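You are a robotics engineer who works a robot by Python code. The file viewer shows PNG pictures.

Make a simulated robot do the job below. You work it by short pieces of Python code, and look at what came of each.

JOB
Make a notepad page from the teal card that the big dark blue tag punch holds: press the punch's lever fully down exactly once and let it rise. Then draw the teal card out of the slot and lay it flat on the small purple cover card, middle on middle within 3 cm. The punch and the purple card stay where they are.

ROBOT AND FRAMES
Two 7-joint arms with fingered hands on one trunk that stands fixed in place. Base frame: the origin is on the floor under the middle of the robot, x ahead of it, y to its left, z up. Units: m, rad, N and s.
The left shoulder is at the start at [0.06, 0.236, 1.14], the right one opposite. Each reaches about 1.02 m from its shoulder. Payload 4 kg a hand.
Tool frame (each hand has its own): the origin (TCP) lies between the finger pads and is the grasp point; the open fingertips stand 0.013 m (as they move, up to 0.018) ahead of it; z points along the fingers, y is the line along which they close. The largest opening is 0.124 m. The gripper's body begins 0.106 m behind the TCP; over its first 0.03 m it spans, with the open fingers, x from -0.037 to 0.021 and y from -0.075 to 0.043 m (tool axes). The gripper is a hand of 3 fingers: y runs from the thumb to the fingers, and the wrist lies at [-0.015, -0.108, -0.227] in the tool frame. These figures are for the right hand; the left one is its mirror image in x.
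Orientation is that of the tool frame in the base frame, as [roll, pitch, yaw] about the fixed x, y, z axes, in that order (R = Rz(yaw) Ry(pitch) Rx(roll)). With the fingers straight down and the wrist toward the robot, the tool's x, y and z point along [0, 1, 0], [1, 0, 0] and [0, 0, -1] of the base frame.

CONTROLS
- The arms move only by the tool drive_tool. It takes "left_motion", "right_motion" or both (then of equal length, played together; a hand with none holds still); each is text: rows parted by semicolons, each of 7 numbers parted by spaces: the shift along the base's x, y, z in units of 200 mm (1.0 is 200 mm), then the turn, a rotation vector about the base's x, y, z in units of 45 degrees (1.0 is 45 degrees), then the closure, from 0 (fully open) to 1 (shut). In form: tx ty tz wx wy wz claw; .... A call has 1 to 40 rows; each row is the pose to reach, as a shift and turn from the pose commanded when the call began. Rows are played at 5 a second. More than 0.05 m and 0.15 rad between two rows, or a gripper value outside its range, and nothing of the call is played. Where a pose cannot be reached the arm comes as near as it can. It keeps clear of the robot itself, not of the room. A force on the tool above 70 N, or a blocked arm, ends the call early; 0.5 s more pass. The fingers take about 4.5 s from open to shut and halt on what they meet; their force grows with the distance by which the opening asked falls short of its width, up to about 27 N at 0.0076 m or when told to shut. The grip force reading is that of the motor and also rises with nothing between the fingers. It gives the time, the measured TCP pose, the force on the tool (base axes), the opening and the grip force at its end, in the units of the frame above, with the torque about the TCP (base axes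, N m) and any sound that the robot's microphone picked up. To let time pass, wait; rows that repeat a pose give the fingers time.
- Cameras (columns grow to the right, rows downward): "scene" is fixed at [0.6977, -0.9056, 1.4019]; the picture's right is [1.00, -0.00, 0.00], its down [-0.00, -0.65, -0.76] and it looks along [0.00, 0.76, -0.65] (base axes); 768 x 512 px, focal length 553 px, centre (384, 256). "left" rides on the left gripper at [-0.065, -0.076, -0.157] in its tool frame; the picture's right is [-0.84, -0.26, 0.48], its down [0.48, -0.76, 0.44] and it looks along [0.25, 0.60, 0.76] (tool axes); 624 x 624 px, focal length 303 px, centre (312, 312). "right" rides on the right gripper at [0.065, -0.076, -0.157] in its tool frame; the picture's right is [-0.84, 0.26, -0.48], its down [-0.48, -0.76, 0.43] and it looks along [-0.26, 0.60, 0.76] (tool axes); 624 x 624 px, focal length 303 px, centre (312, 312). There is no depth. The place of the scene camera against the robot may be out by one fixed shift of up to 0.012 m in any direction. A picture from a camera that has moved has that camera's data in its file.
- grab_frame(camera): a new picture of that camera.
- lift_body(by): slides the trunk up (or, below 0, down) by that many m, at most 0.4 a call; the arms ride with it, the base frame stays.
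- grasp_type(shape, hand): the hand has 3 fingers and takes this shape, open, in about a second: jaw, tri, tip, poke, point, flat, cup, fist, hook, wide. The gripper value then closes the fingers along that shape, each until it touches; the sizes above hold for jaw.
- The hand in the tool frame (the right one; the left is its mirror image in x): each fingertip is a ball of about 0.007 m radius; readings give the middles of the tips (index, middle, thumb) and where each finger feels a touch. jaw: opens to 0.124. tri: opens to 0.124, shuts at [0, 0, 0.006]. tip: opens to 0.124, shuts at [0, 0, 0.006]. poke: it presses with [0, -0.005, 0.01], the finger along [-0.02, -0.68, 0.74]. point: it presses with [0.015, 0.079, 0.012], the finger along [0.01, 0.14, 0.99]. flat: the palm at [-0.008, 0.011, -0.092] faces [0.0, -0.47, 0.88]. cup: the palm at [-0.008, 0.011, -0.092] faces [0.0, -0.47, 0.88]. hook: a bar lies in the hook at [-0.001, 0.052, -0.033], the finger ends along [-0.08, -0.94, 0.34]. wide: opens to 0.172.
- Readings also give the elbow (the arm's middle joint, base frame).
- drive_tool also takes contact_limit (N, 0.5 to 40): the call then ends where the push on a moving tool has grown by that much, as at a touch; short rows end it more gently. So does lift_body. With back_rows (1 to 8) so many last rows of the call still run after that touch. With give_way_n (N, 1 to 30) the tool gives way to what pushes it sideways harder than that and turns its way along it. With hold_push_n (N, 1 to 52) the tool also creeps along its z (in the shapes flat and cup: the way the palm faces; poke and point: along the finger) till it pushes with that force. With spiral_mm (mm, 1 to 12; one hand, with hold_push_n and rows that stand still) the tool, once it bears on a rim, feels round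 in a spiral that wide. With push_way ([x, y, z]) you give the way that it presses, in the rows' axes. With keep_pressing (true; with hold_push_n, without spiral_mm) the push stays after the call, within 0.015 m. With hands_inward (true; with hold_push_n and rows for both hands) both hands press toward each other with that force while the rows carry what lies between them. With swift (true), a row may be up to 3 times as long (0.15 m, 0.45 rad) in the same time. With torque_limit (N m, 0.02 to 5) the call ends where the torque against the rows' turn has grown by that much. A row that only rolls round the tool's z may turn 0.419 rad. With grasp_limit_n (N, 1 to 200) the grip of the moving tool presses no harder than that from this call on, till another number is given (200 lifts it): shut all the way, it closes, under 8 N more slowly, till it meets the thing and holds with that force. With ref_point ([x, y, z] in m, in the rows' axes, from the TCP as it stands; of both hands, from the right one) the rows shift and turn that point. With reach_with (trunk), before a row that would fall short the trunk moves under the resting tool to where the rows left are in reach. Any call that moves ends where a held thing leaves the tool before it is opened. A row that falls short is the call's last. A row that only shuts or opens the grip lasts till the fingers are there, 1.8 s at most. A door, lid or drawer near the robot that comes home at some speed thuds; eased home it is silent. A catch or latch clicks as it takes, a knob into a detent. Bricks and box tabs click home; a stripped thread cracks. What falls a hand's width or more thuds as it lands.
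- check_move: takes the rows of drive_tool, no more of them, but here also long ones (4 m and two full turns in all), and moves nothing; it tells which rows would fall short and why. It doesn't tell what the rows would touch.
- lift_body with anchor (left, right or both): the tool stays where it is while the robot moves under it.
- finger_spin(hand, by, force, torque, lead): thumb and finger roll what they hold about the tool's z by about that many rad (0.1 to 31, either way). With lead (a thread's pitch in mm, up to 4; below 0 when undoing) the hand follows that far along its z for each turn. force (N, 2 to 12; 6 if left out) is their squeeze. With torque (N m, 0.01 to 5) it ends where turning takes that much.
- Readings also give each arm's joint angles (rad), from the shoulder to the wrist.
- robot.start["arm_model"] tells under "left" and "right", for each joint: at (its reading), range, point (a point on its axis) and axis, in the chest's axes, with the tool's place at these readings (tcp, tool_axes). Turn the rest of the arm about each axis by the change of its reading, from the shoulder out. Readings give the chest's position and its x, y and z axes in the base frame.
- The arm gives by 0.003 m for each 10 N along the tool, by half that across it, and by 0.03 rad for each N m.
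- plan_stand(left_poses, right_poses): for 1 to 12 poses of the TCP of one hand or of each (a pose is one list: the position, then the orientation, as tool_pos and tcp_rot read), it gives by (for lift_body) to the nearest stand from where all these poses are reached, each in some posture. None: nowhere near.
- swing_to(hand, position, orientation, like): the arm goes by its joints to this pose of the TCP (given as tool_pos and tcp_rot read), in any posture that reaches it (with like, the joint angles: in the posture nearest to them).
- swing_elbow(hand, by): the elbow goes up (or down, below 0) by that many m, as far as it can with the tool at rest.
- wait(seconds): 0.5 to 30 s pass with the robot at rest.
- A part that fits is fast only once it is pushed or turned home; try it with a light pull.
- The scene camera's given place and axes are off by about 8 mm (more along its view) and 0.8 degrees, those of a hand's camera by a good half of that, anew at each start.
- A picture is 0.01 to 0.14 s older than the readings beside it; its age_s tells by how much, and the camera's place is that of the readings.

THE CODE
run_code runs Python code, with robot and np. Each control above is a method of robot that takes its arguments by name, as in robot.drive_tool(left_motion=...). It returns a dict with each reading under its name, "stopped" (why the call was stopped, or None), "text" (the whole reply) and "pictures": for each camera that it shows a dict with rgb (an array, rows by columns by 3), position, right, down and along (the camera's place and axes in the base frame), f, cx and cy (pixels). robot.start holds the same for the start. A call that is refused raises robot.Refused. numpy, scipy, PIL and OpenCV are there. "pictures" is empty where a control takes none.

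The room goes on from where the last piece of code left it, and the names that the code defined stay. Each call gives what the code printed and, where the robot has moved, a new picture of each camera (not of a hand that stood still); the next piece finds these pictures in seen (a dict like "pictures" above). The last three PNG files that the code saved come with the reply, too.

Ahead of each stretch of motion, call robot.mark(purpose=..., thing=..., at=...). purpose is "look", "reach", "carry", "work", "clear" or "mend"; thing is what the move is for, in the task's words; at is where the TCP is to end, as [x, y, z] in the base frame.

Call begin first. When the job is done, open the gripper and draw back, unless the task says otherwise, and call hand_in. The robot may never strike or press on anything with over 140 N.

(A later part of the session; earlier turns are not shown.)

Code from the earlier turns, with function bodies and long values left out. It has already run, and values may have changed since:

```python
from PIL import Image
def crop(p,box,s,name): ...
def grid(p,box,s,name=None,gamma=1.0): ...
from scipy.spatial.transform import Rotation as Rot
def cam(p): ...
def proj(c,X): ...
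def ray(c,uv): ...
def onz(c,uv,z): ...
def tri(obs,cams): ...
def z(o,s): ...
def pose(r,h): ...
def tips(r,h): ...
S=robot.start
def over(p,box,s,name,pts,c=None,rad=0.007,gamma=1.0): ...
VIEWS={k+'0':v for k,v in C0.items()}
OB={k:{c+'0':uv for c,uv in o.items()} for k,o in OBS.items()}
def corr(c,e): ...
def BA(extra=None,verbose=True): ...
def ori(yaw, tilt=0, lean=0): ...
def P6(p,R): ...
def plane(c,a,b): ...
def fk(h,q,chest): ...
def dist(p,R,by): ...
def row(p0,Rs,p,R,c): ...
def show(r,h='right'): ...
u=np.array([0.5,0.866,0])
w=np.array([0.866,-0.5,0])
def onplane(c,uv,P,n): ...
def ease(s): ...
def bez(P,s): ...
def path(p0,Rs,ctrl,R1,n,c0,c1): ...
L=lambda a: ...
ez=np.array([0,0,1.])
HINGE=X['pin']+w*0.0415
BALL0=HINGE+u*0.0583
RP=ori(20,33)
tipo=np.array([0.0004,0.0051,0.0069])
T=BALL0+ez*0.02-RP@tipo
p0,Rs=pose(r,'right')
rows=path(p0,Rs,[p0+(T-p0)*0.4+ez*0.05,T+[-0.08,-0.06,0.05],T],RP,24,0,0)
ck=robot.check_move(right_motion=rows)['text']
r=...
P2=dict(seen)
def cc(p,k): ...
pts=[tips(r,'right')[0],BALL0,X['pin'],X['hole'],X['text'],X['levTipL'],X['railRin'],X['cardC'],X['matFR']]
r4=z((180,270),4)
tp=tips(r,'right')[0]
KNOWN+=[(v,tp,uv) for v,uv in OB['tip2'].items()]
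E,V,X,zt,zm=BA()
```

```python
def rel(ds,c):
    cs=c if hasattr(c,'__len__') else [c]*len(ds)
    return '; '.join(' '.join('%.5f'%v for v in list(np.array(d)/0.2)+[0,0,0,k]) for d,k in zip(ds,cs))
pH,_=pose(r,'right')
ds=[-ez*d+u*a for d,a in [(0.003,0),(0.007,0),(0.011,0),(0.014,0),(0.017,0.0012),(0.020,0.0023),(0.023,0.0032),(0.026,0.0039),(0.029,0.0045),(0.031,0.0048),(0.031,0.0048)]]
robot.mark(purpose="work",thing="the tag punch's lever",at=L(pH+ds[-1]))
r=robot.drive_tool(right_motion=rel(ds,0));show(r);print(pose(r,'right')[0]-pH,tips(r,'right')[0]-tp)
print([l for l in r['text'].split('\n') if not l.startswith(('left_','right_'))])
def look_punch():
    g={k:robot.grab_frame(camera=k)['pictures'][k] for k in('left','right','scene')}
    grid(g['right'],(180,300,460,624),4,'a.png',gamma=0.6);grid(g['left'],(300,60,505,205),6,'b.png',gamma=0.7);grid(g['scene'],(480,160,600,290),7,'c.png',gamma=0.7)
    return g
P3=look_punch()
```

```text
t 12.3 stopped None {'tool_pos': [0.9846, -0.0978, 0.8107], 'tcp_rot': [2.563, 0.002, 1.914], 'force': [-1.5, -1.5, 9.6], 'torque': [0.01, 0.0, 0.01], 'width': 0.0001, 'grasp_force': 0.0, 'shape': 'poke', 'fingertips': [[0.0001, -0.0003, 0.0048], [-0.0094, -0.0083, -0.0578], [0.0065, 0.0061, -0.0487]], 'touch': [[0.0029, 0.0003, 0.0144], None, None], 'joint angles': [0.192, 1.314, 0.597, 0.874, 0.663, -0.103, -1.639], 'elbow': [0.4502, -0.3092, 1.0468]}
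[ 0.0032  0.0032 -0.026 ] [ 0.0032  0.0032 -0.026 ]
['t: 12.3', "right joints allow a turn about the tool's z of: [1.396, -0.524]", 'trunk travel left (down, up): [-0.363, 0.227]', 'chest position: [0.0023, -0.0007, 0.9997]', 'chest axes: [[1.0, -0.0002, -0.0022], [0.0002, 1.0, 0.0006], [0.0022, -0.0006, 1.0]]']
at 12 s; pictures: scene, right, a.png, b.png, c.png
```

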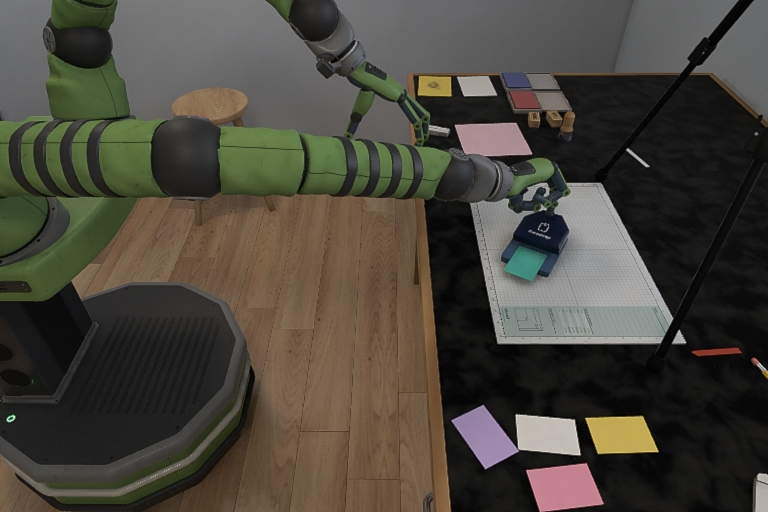

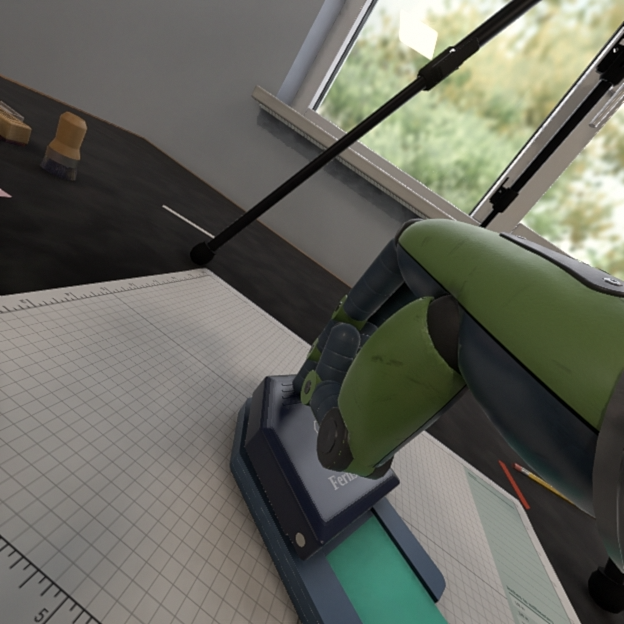

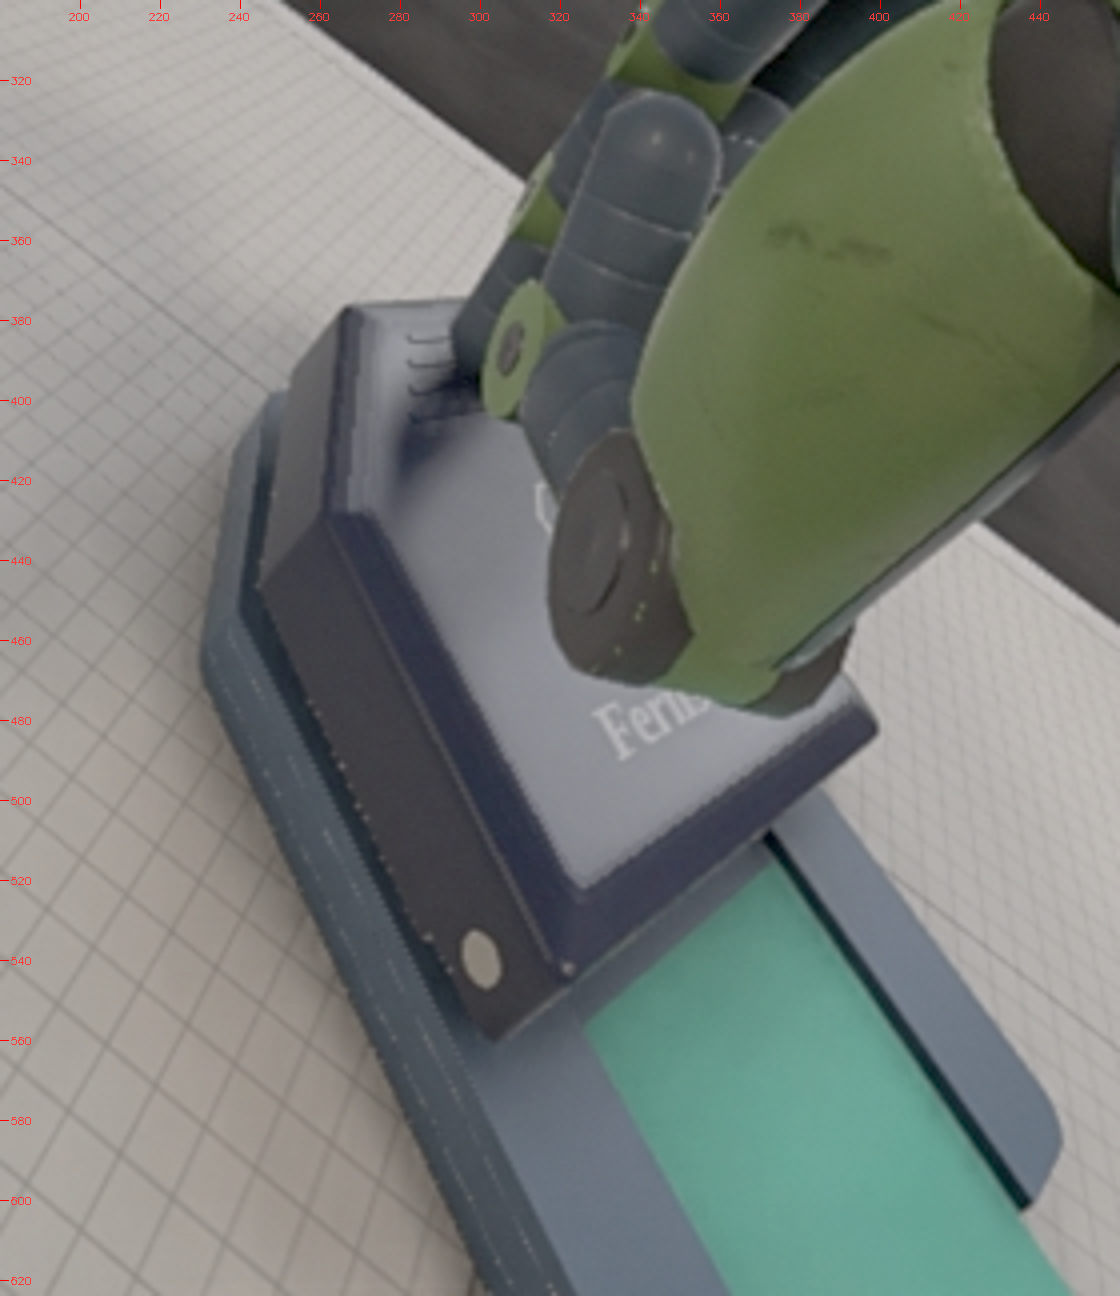

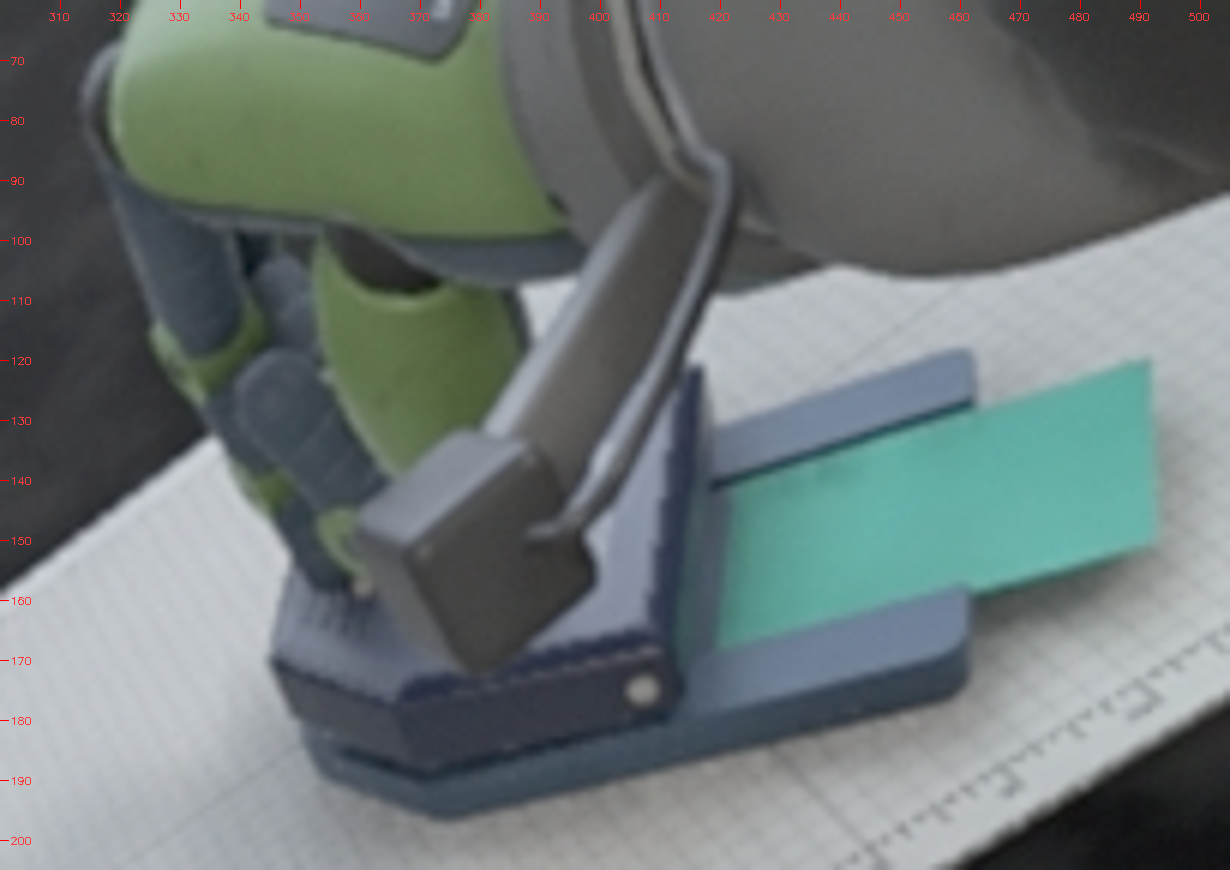

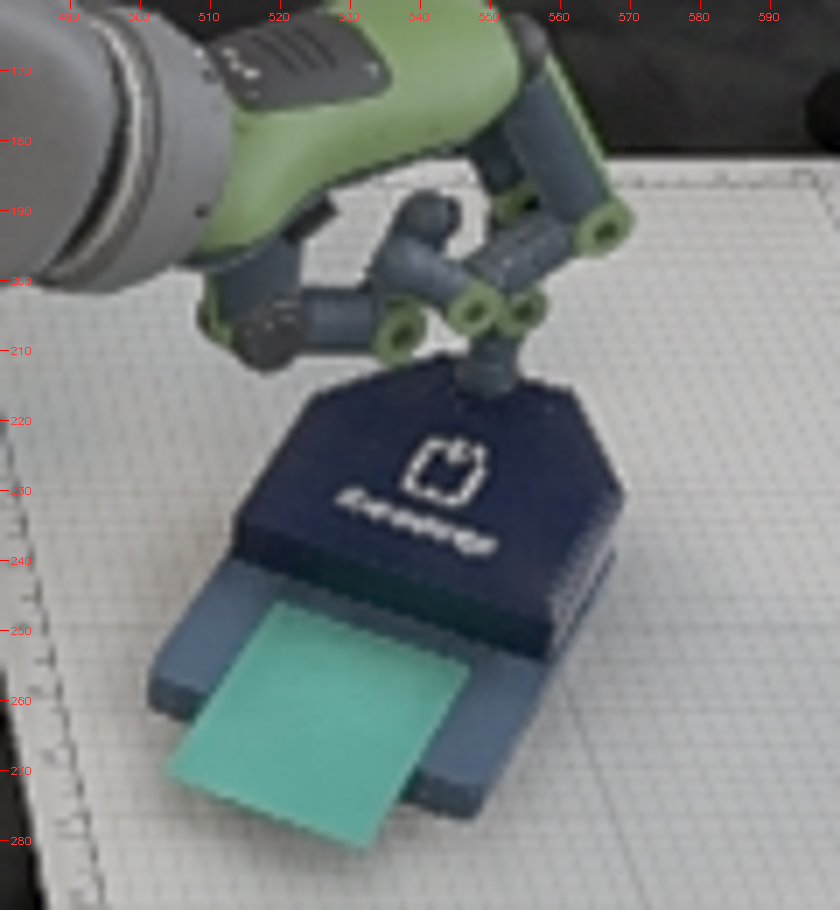

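```python
def extra_text(r): print([l for l in r['text'].split('\n') if not l.startswith(('left_','right_','chest','trunk'))])
ds=[-ez*d+u*a for d,a in [(0.003,0.0002),(0.006,0.0004),(0.009,0.0005),(0.009,0.0005)]]
robot.mark(purpose="work",thing="the tag punch's lever",at=L(pose(r,'right')[0]+ds[-1]))
r=robot.drive_tool(right_motion=rel(ds,0));show(r);print(pose(r,'right')[0]-pH,tips(r,'right')[0]-tp);extra_text(r)
P4=look_punch()
```

```text
t 13.5 stopped None {'tool_pos': [0.9852, -0.0973, 0.8053], 'tcp_rot': [2.56, 0.001, 1.913], 'force': [-4.6, -1.8, 14.4], 'torque': [0.04, -0.06, 0.03], 'width': 0.0001, 'grasp_force': 0.1, 'shape': 'poke', 'fingertips': [[0.0001, -0.0003, 0.0048], [-0.0094, -0.0083, -0.0578], [0.0065, 0.0061, -0.0487]], 'touch': [[0.0027, 0.0007, 0.013], None, None], 'joint angles': [0.199, 1.333, 0.618, 0.862, 0.641, -0.105, -1.641], 'elbow': [0.4505, -0.3089, 1.0373]}
[ 0.0038  0.0037 -0.0314] [ 0.0038  0.0037 -0.0314]
['t: 13.5', "right joints allow a turn about the tool's z of: [1.396, -0.524]", 'heard: thud']
at 13 s; pictures: scene, right, a.png, b.png, c.png
```

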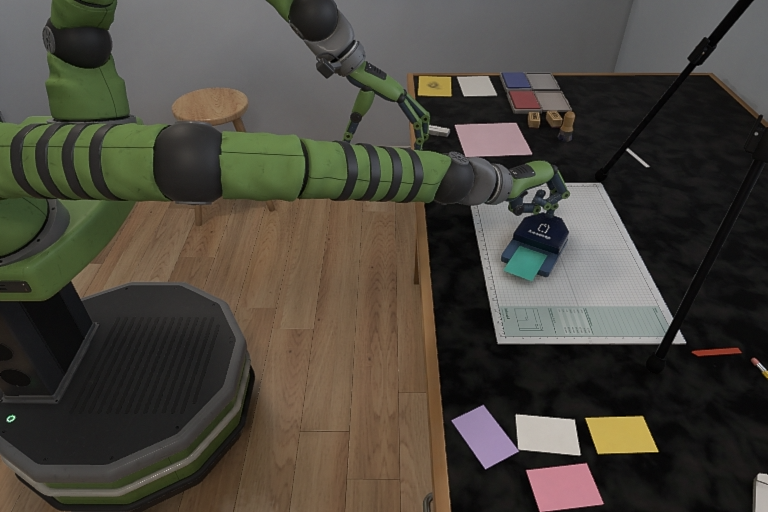

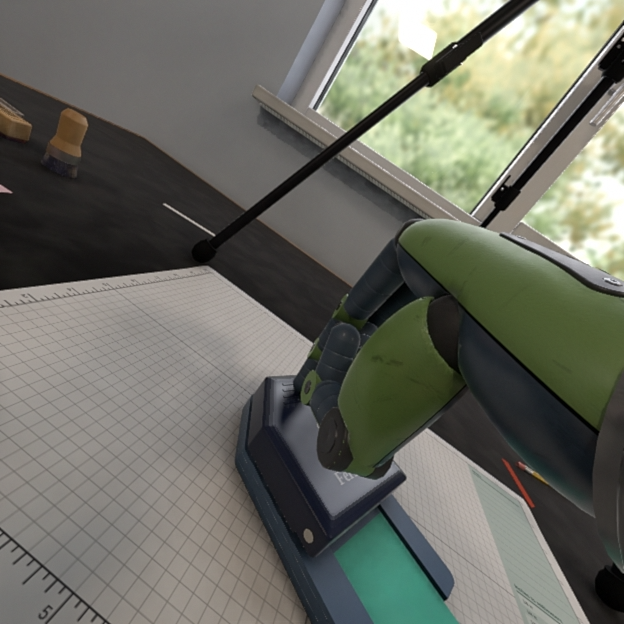

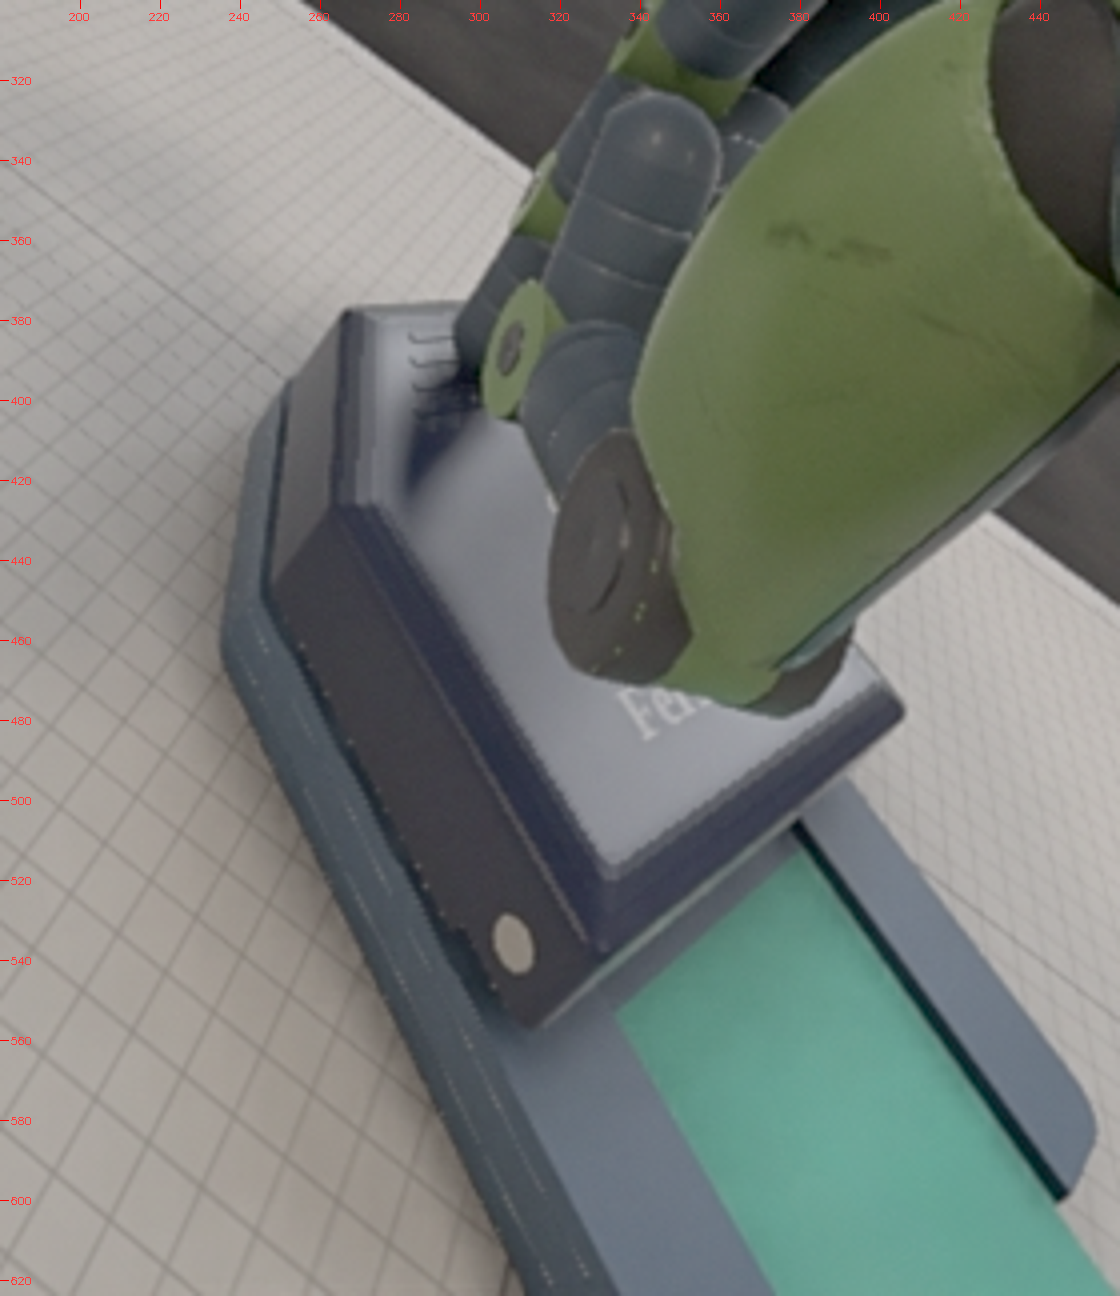

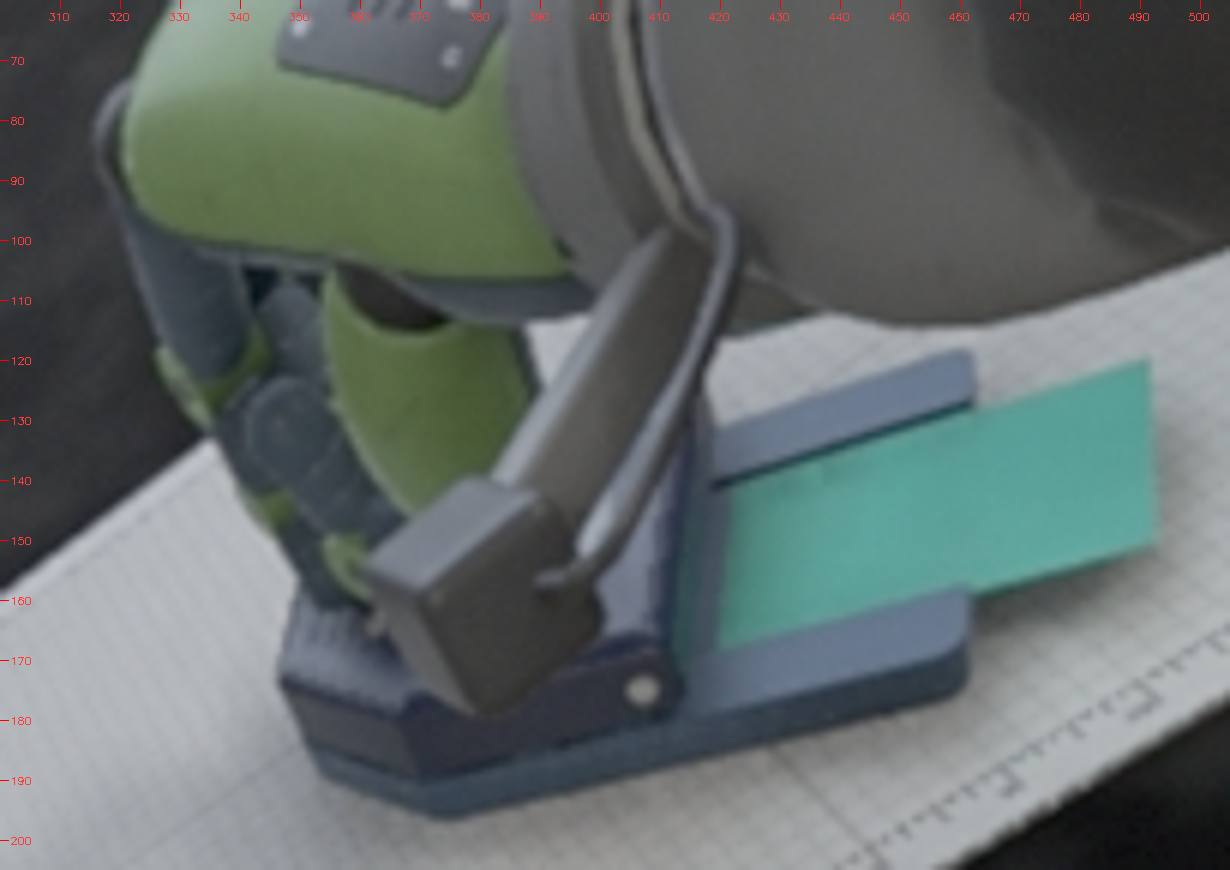

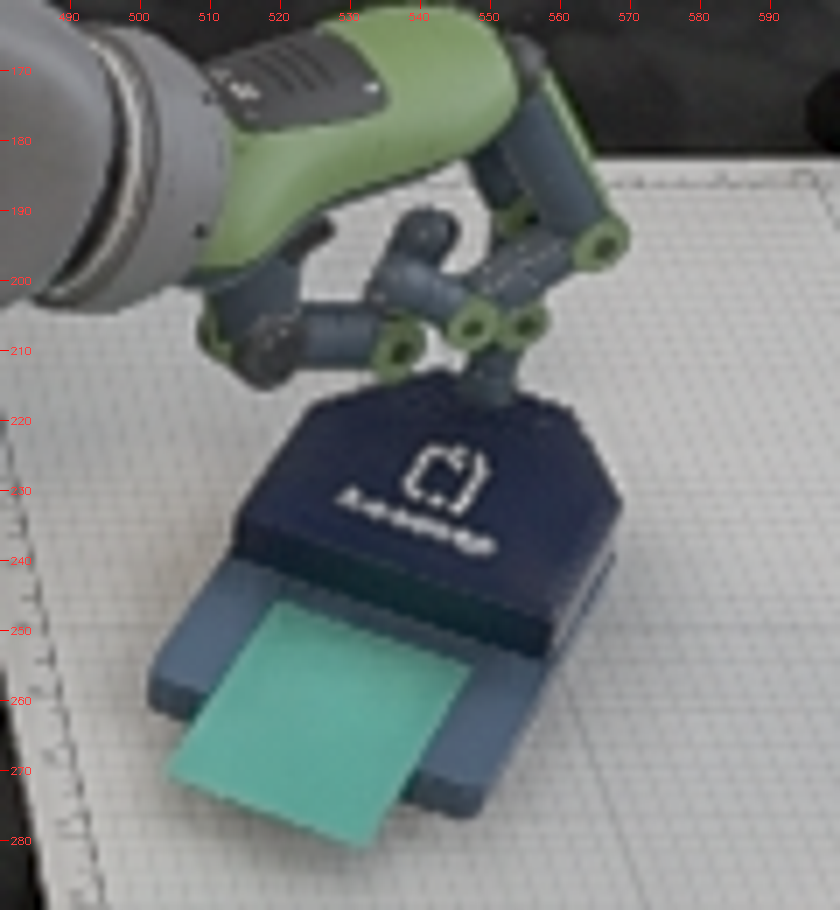

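```python
ds=[np.array([-0.0005,0,-0.0025]),np.array([-0.001,0,-0.005])]
robot.mark(purpose="work",thing="the tag punch's lever",at=L(pose(r,'right')[0]+ds[-1]))
r=robot.drive_tool(right_motion=rel(ds,0));show(r);print(pose(r,'right')[0]-pH,tips(r,'right')[0]-tp);extra_text(r)
P5=look_punch()
Image.fromarray(np.vstack([grid(p['left'],(335,150,425,200),9,gamma=0.7) for p in (P3,P4,P5)])).save('b.png')
```

```text
t 14.2 stopped None {'tool_pos': [0.9842, -0.0975, 0.8052], 'tcp_rot': [2.555, -0.001, 1.914], 'force': [-3.8, -3.3, 20.1], 'torque': [0.1, -0.09, -0.01], 'width': 0.0001, 'grasp_force': 0.1, 'shape': 'poke', 'fingertips': [[-0.0006, 0.0004, 0.0048], [-0.0094, -0.0083, -0.0578], [0.0065, 0.0061, -0.0487]], 'touch': [[0.0035, 0.0018, 0.0146], None, None], 'joint angles': [0.213, 1.339, 0.646, 0.873, 0.618, -0.115, -1.644], 'elbow': [0.4515, -0.3141, 1.0362]}
[ 0.0028  0.0035 -0.0315] [ 0.0036  0.003  -0.0311]
['t: 14.2', "right joints allow a turn about the tool's z of: [1.396, -0.524]"]
at 14 s; pictures: scene, a.png, c.png, b.png
```

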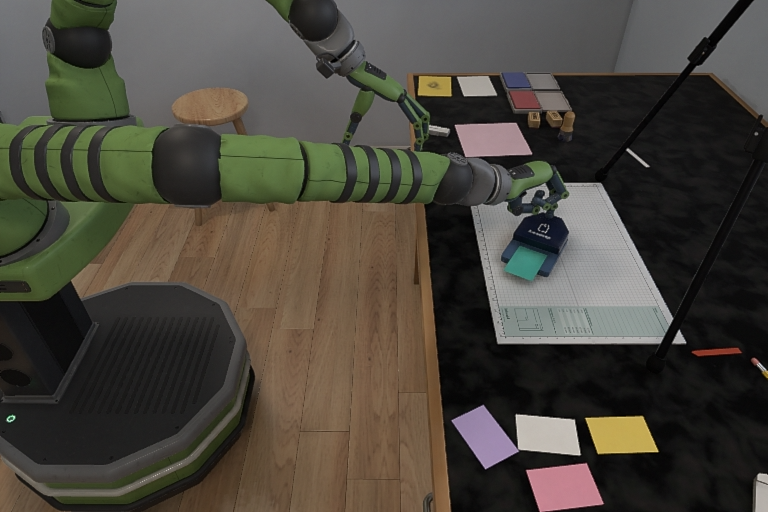

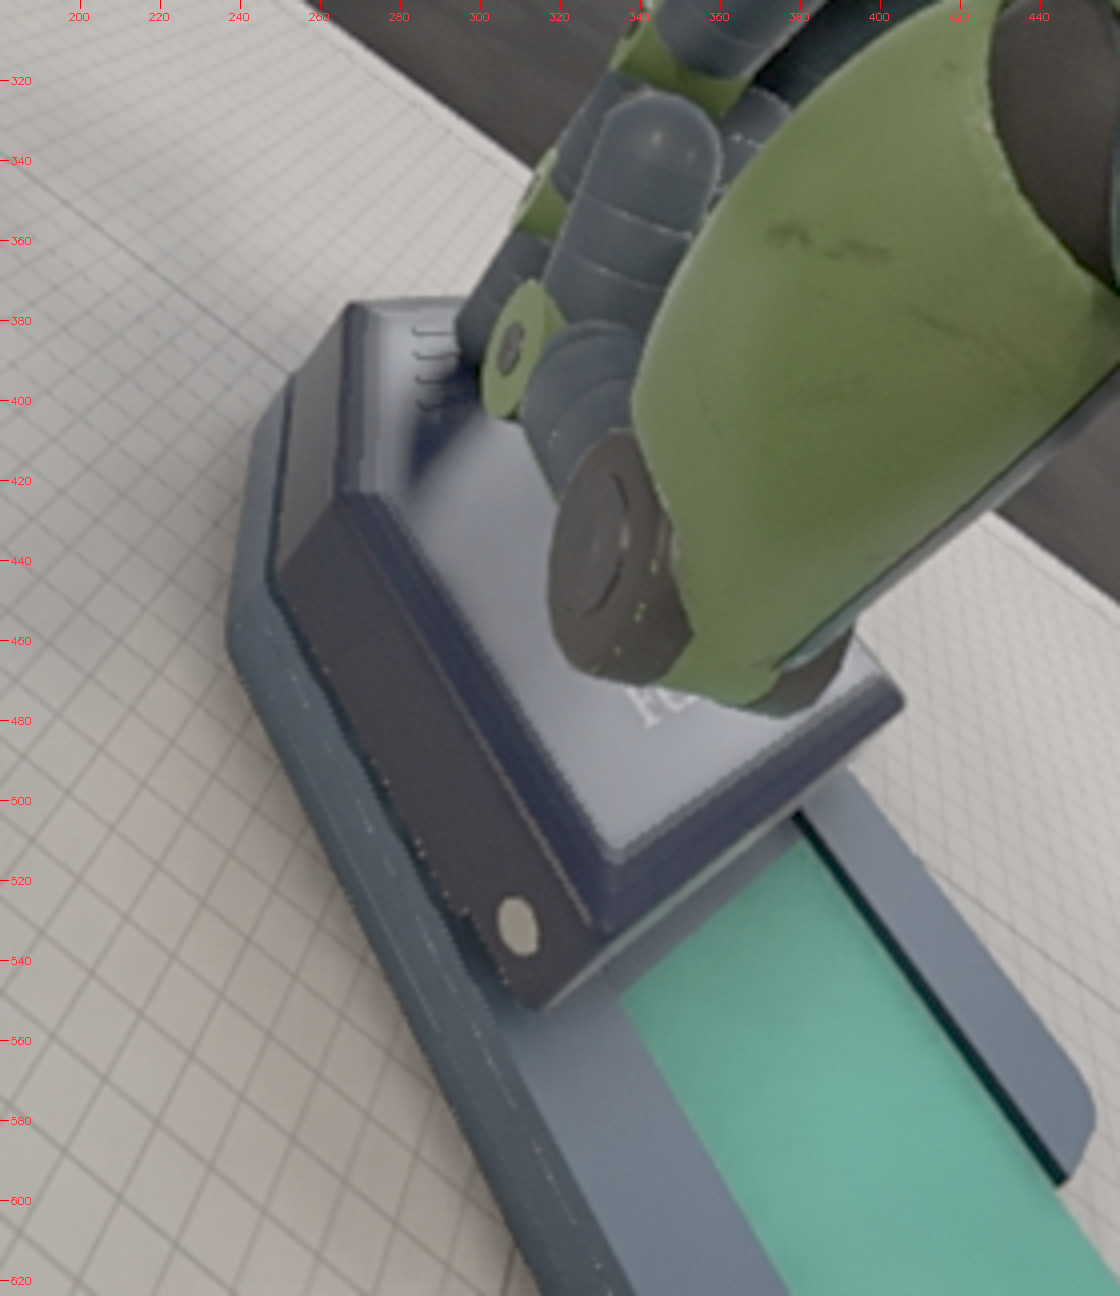

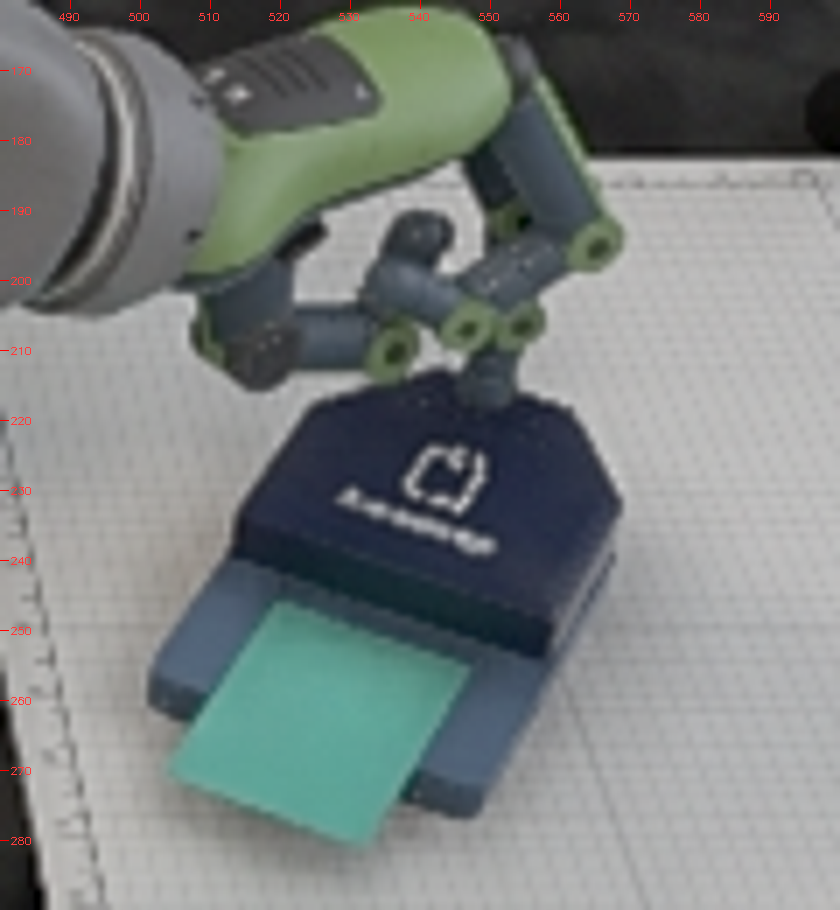

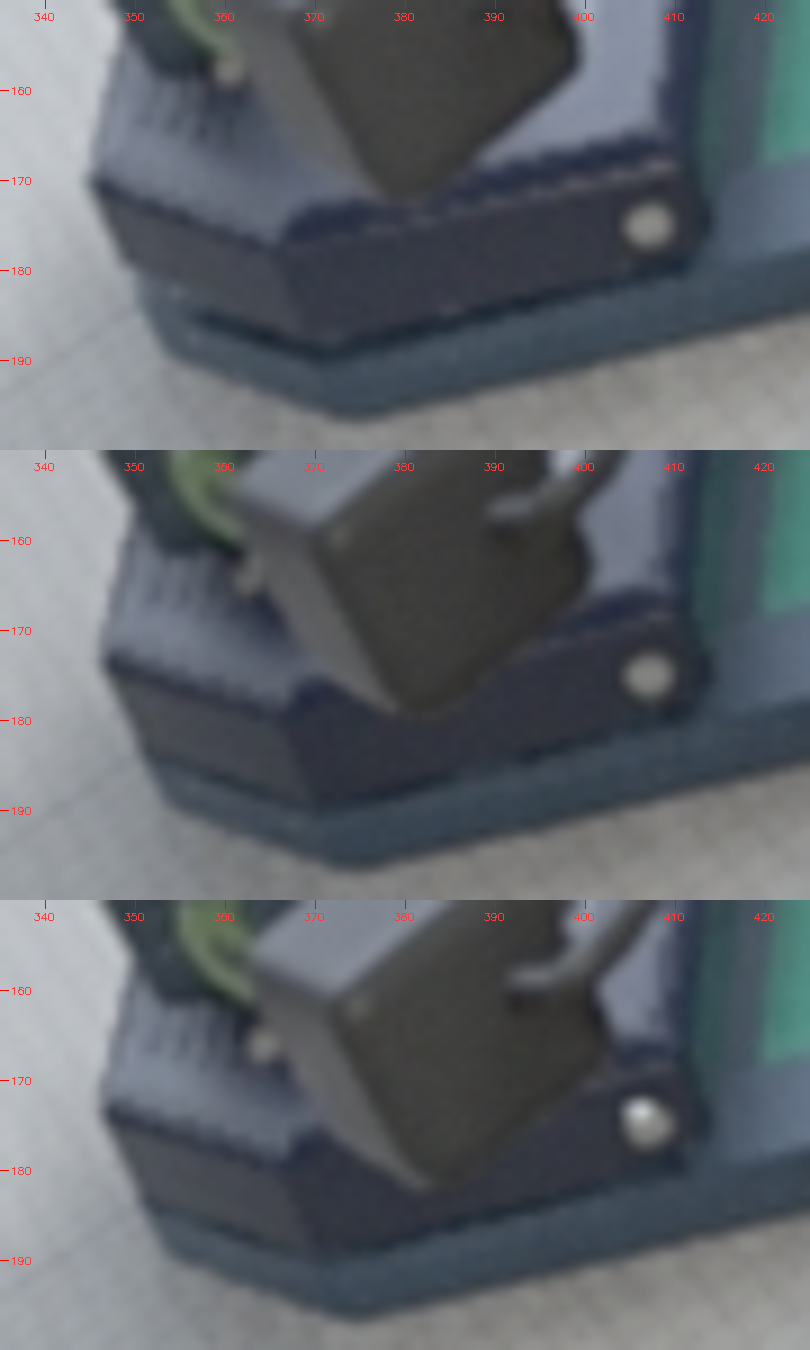

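```python
pc=T-ez*0.045+u*0.0053+np.array([-0.001,0,0]);Rc=RP.copy()
end=(X['cardA']+X['cardB'])/2
RG=ori(-30.3,0,4)
G1=end+u*0.012+np.array([-0.003,0,0]);G1[2]=0.835
rows=[]
for d,a in [(0.005,0),(0.012,0.0002),(0.018,0.0008),(0.024,0.0025),(0.030,0.0048),(0.037,0.007)]:
    q=pc+ez*d-u*a;rows.append(row(pc,Rc,q,Rc,0))
rv=Rot.from_matrix(RG@Rc.T).as_rotvec();n=14
for i in range(1,n+1):
    s=ease(i/n); sp=0.55*s+0.45*np.sin(np.pi/2*i/n)
    rows.append(row(pc,Rc,bez([q,q+ez*0.035-u*0.01,G1+ez*0.015+u*0.02,G1],sp),Rot.from_rotvec(rv*s).as_matrix()@Rc,0))
rows='; '.join(rows)
ck=robot.check_move(right_motion=rows)['text'];print(ck)
if 'every row is in reach' in ck:
    robot.mark(purpose="clear",thing="the tag punch's lever",at=L(G1))
    r=robot.drive_tool(right_motion=rows);show(r);extra_text(r);print(G1)
    if r['stopped'] is None:
        pc,Rc=G1,RG
        robot.mark(purpose="reach",thing="the teal card",at=L([G1[0],G1[1],0.781]))
        r=robot.grasp_type(shape='jaw',hand='right');show(r);extra_text(r)
        Image.fromarray(robot.grab_frame(camera='left')['pictures']['left']['rgb']).save('a.png')
```

```text
every row is in reach
right fingertips at the last pose, as now bent (base frame): [[0.918, -0.216, 0.83], [0.903, -0.223, 0.893], [0.924, -0.216, 0.884]]
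t 19.0 stopped None {'tool_pos': [0.9153, -0.217, 0.8353], 'tcp_rot': [-3.141, -0.067, 1.039], 'force': [-1.0, -0.1, 0.3], 'torque': [0.0, 0.01, 0.02], 'width': 0.0001, 'grasp_force': 0.0, 'shape': 'poke', 'fingertips': [[0.0002, -0.0001, 0.0051], [-0.0094, -0.0083, -0.0578], [0.0065, 0.0061, -0.0487]], 'joint angles': [-0.017, 1.183, 0.223, 0.698, 2.046, -0.894, -2.093], 'elbow': [0.4414, -0.2623, 1.1101]}
['t: 19.0', "right joints allow a turn about the tool's z of: [0.349, -0.698]"]
[ 0.9169 -0.2179  0.835 ]
t 19.9 stopped None {'tool_pos': [0.9154, -0.2167, 0.8353], 'tcp_rot': [-3.141, -0.065, 1.039], 'force': [0.3, 0.7, 1.2], 'torque': [-0.01, -0.01, -0.01], 'width': 0.1059, 'grasp_force': 0.0, 'shape': 'jaw', 'fingertips': [[0.0066, 0.0678, 0.005], [-0.0092, 0.0638, 0.0054], [0.0013, -0.0653, 0.0021]], 'joint angles': [-0.017, 1.183, 0.223, 0.696, 2.046, -0.894, -2.093], 'elbow': [0.442, -0.2583, 1.112]}
['t: 19.9']
at 20 s; pictures: scene, right, a.png
```

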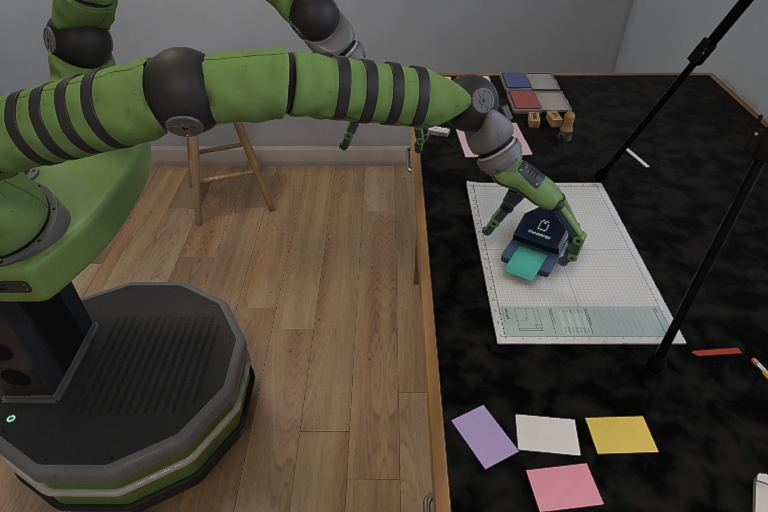

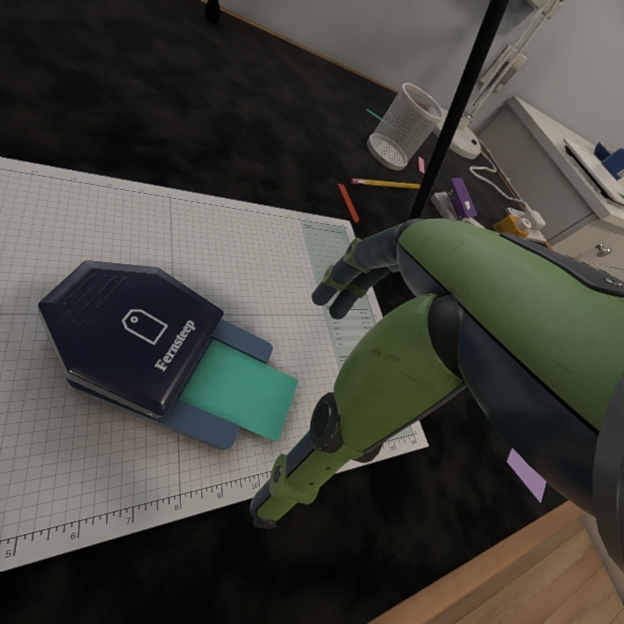

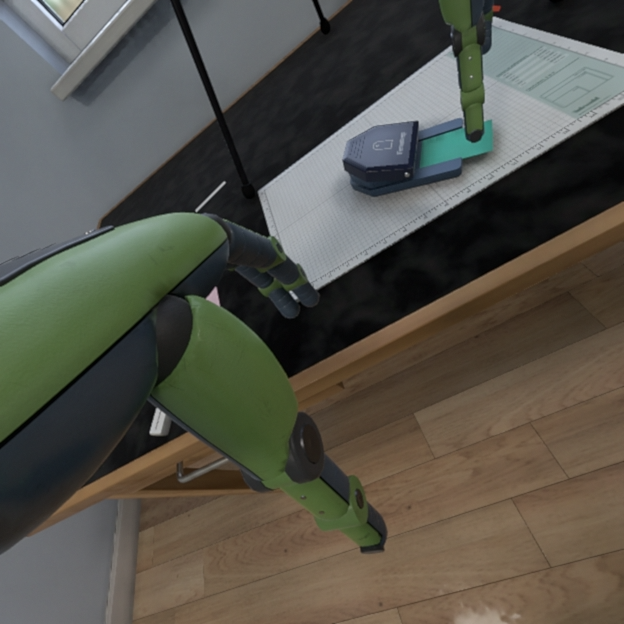

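```python
def grab(): return {k:robot.grab_frame(camera=k)['pictures'][k] for k in('left','right','scene')}
P6=grab();r6_=dict(r);r6_['right_fingertips']=S['right_fingertips']
pts=list(tips(r6_,'right'))
over(P6['right'],(110,230,360,540),4,'a.png',pts+[X[n] for n in('cardA','cardB','cardC','hole','railLin','railRin')],c=cc(P6['right'],'r'),rad=0,gamma=0.6)
over(P6['left'],(335,10,525,205),6,'b.png',pts,c=cc(P6['left'],'l'),gamma=0.7)
over(P6['scene'],(470,180,600,290),8,'c.png',pts,c=V['s0'],gamma=0.7)
```

```text
at 20 s; pictures: a.png, b.png, c.png
```

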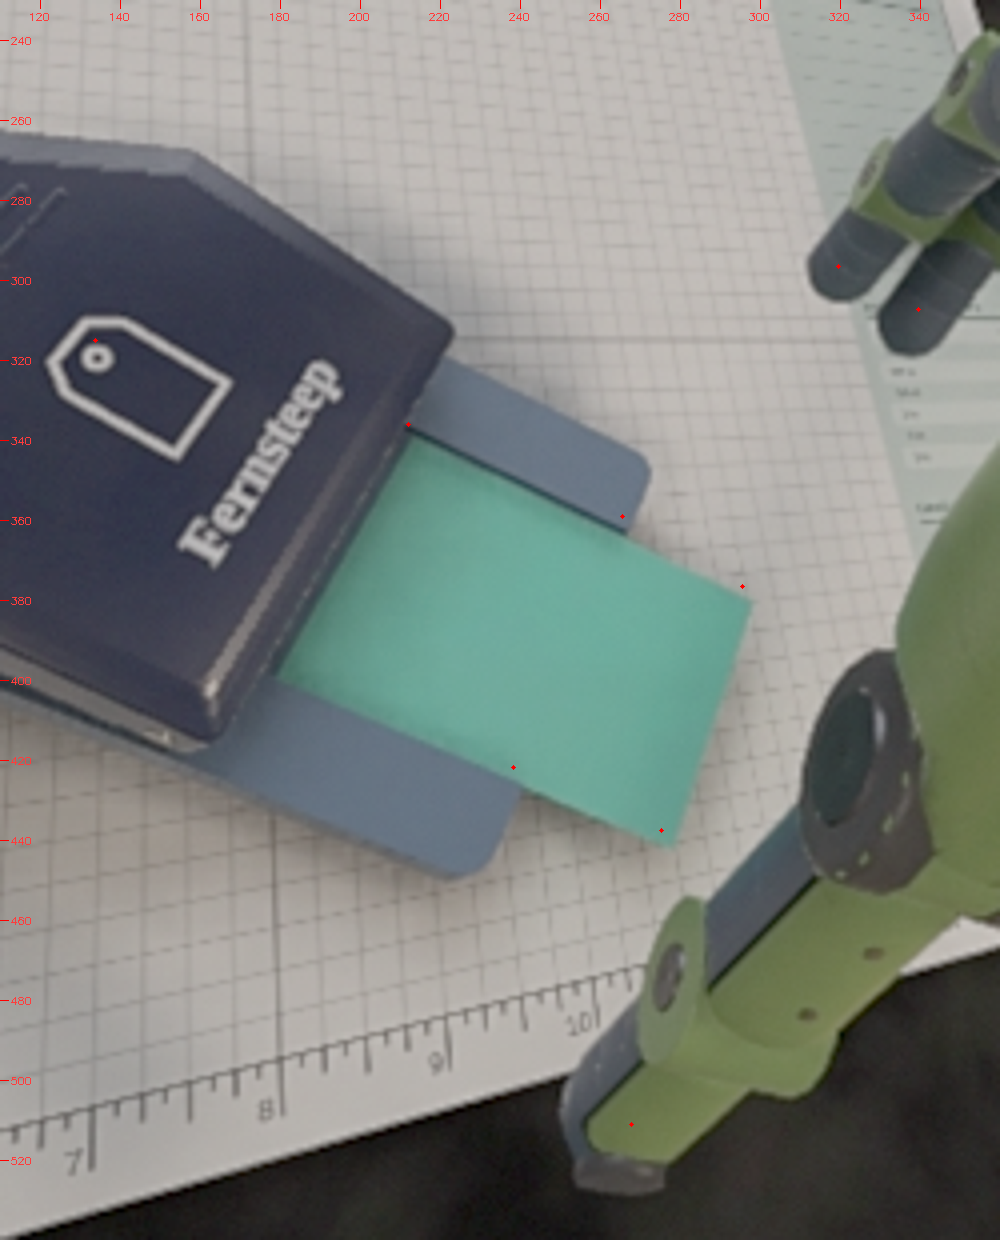

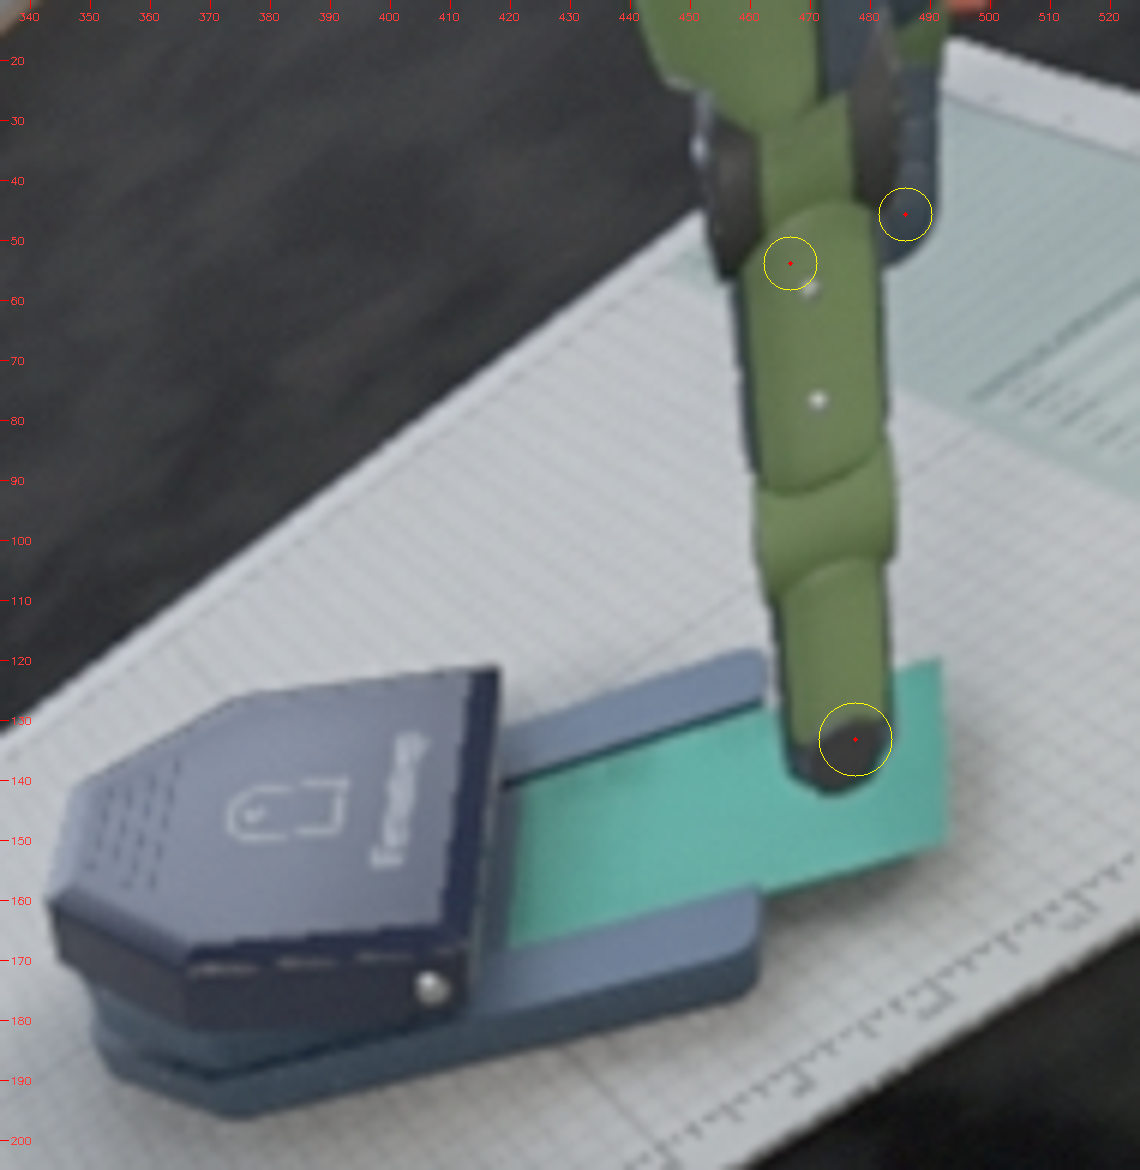

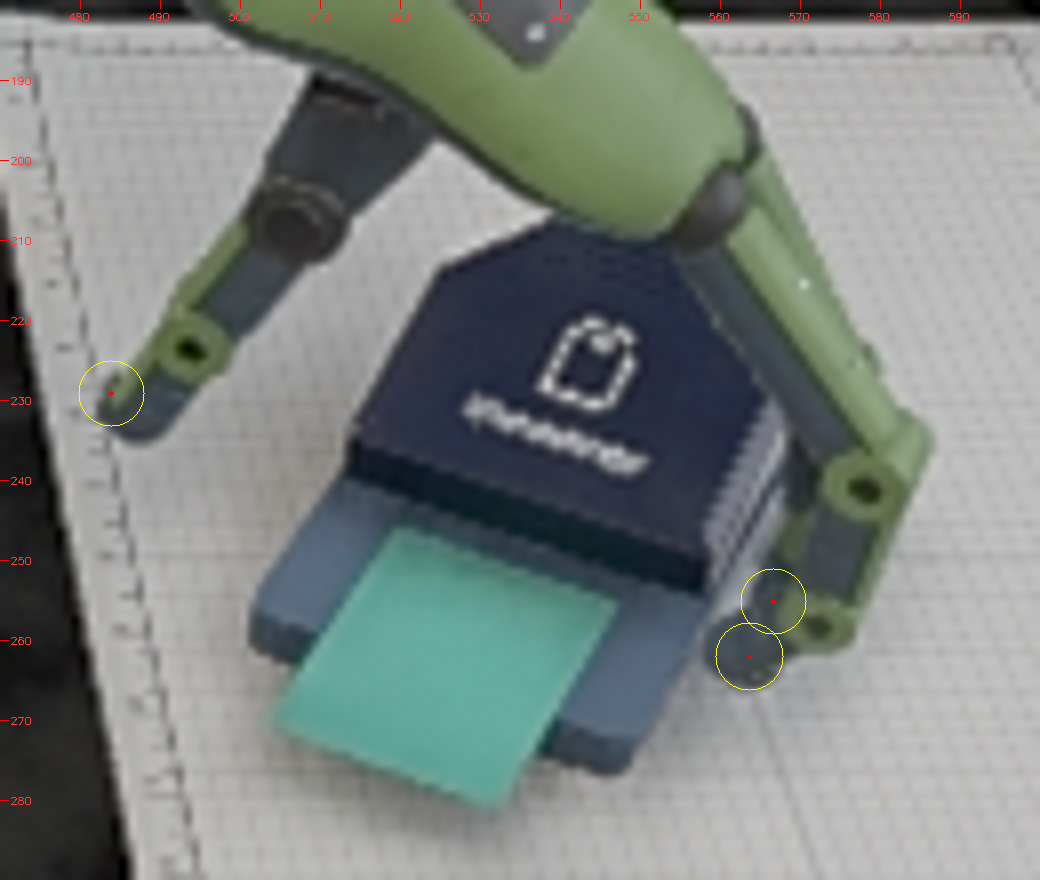

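```python
G2=G1.copy();G2[2]=0.794
rows=path(pc,Rc,[G2],RG,12,0,0.47)
ck=robot.check_move(right_motion=rows)['text'];print(ck)
robot.mark(purpose="reach",thing="the teal card",at=L(G2))
r=robot.drive_tool(right_motion=rows);show(r);extra_text(r);pc=G2
P7=grab();r7_=r
pts=list(tips(r,'right'));print(np.array(pts))
over(P7['right'],(130,270,370,530),5,'a.png',pts+[X[n] for n in('cardA','cardB','cardC','railLin','railRin')],c=cc(P7['right'],'r'),rad=0,gamma=0.6)
over(P7['left'],(425,70,525,185),9,'b.png',pts,c=cc(P7['left'],'l'),gamma=0.7,rad=0)
over(P7['scene'],(485,215,575,295),12,'c.png',pts,c=V['s0'],gamma=0.7,rad=0)
```

```text
every row is in reach
right fingertips at the last pose, as now bent (base frame): [[0.98, -0.244, 0.79], [0.969, -0.257, 0.789], [0.859, -0.182, 0.791]]
t 22.9 stopped None {'tool_pos': [0.9153, -0.2172, 0.7935], 'tcp_rot': [3.141, -0.066, 1.037], 'force': [0.2, 0.1, -0.1], 'torque': [0.01, 0.02, 0.02], 'width': 0.0652, 'grasp_force': 0.0, 'shape': 'jaw', 'fingertips': [[0.0073, 0.0395, 0.0057], [-0.0096, 0.04, 0.0053], [-0.0001, -0.0401, 0.0055]], 'joint angles': [0.0, 1.222, 0.208, 0.724, 2.012, -0.838, -2.039], 'elbow': [0.4484, -0.2627, 1.0981]}
['t: 22.9', "right joints allow a turn about the tool's z of: [0.349, -0.698]"]
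[[ 0.9532 -0.2307  0.7883]
 [ 0.945  -0.2455  0.7876]
 [ 0.8809 -0.1966  0.788 ]]
at 23 s; pictures: scene, right, a.png, b.png, c.png
```

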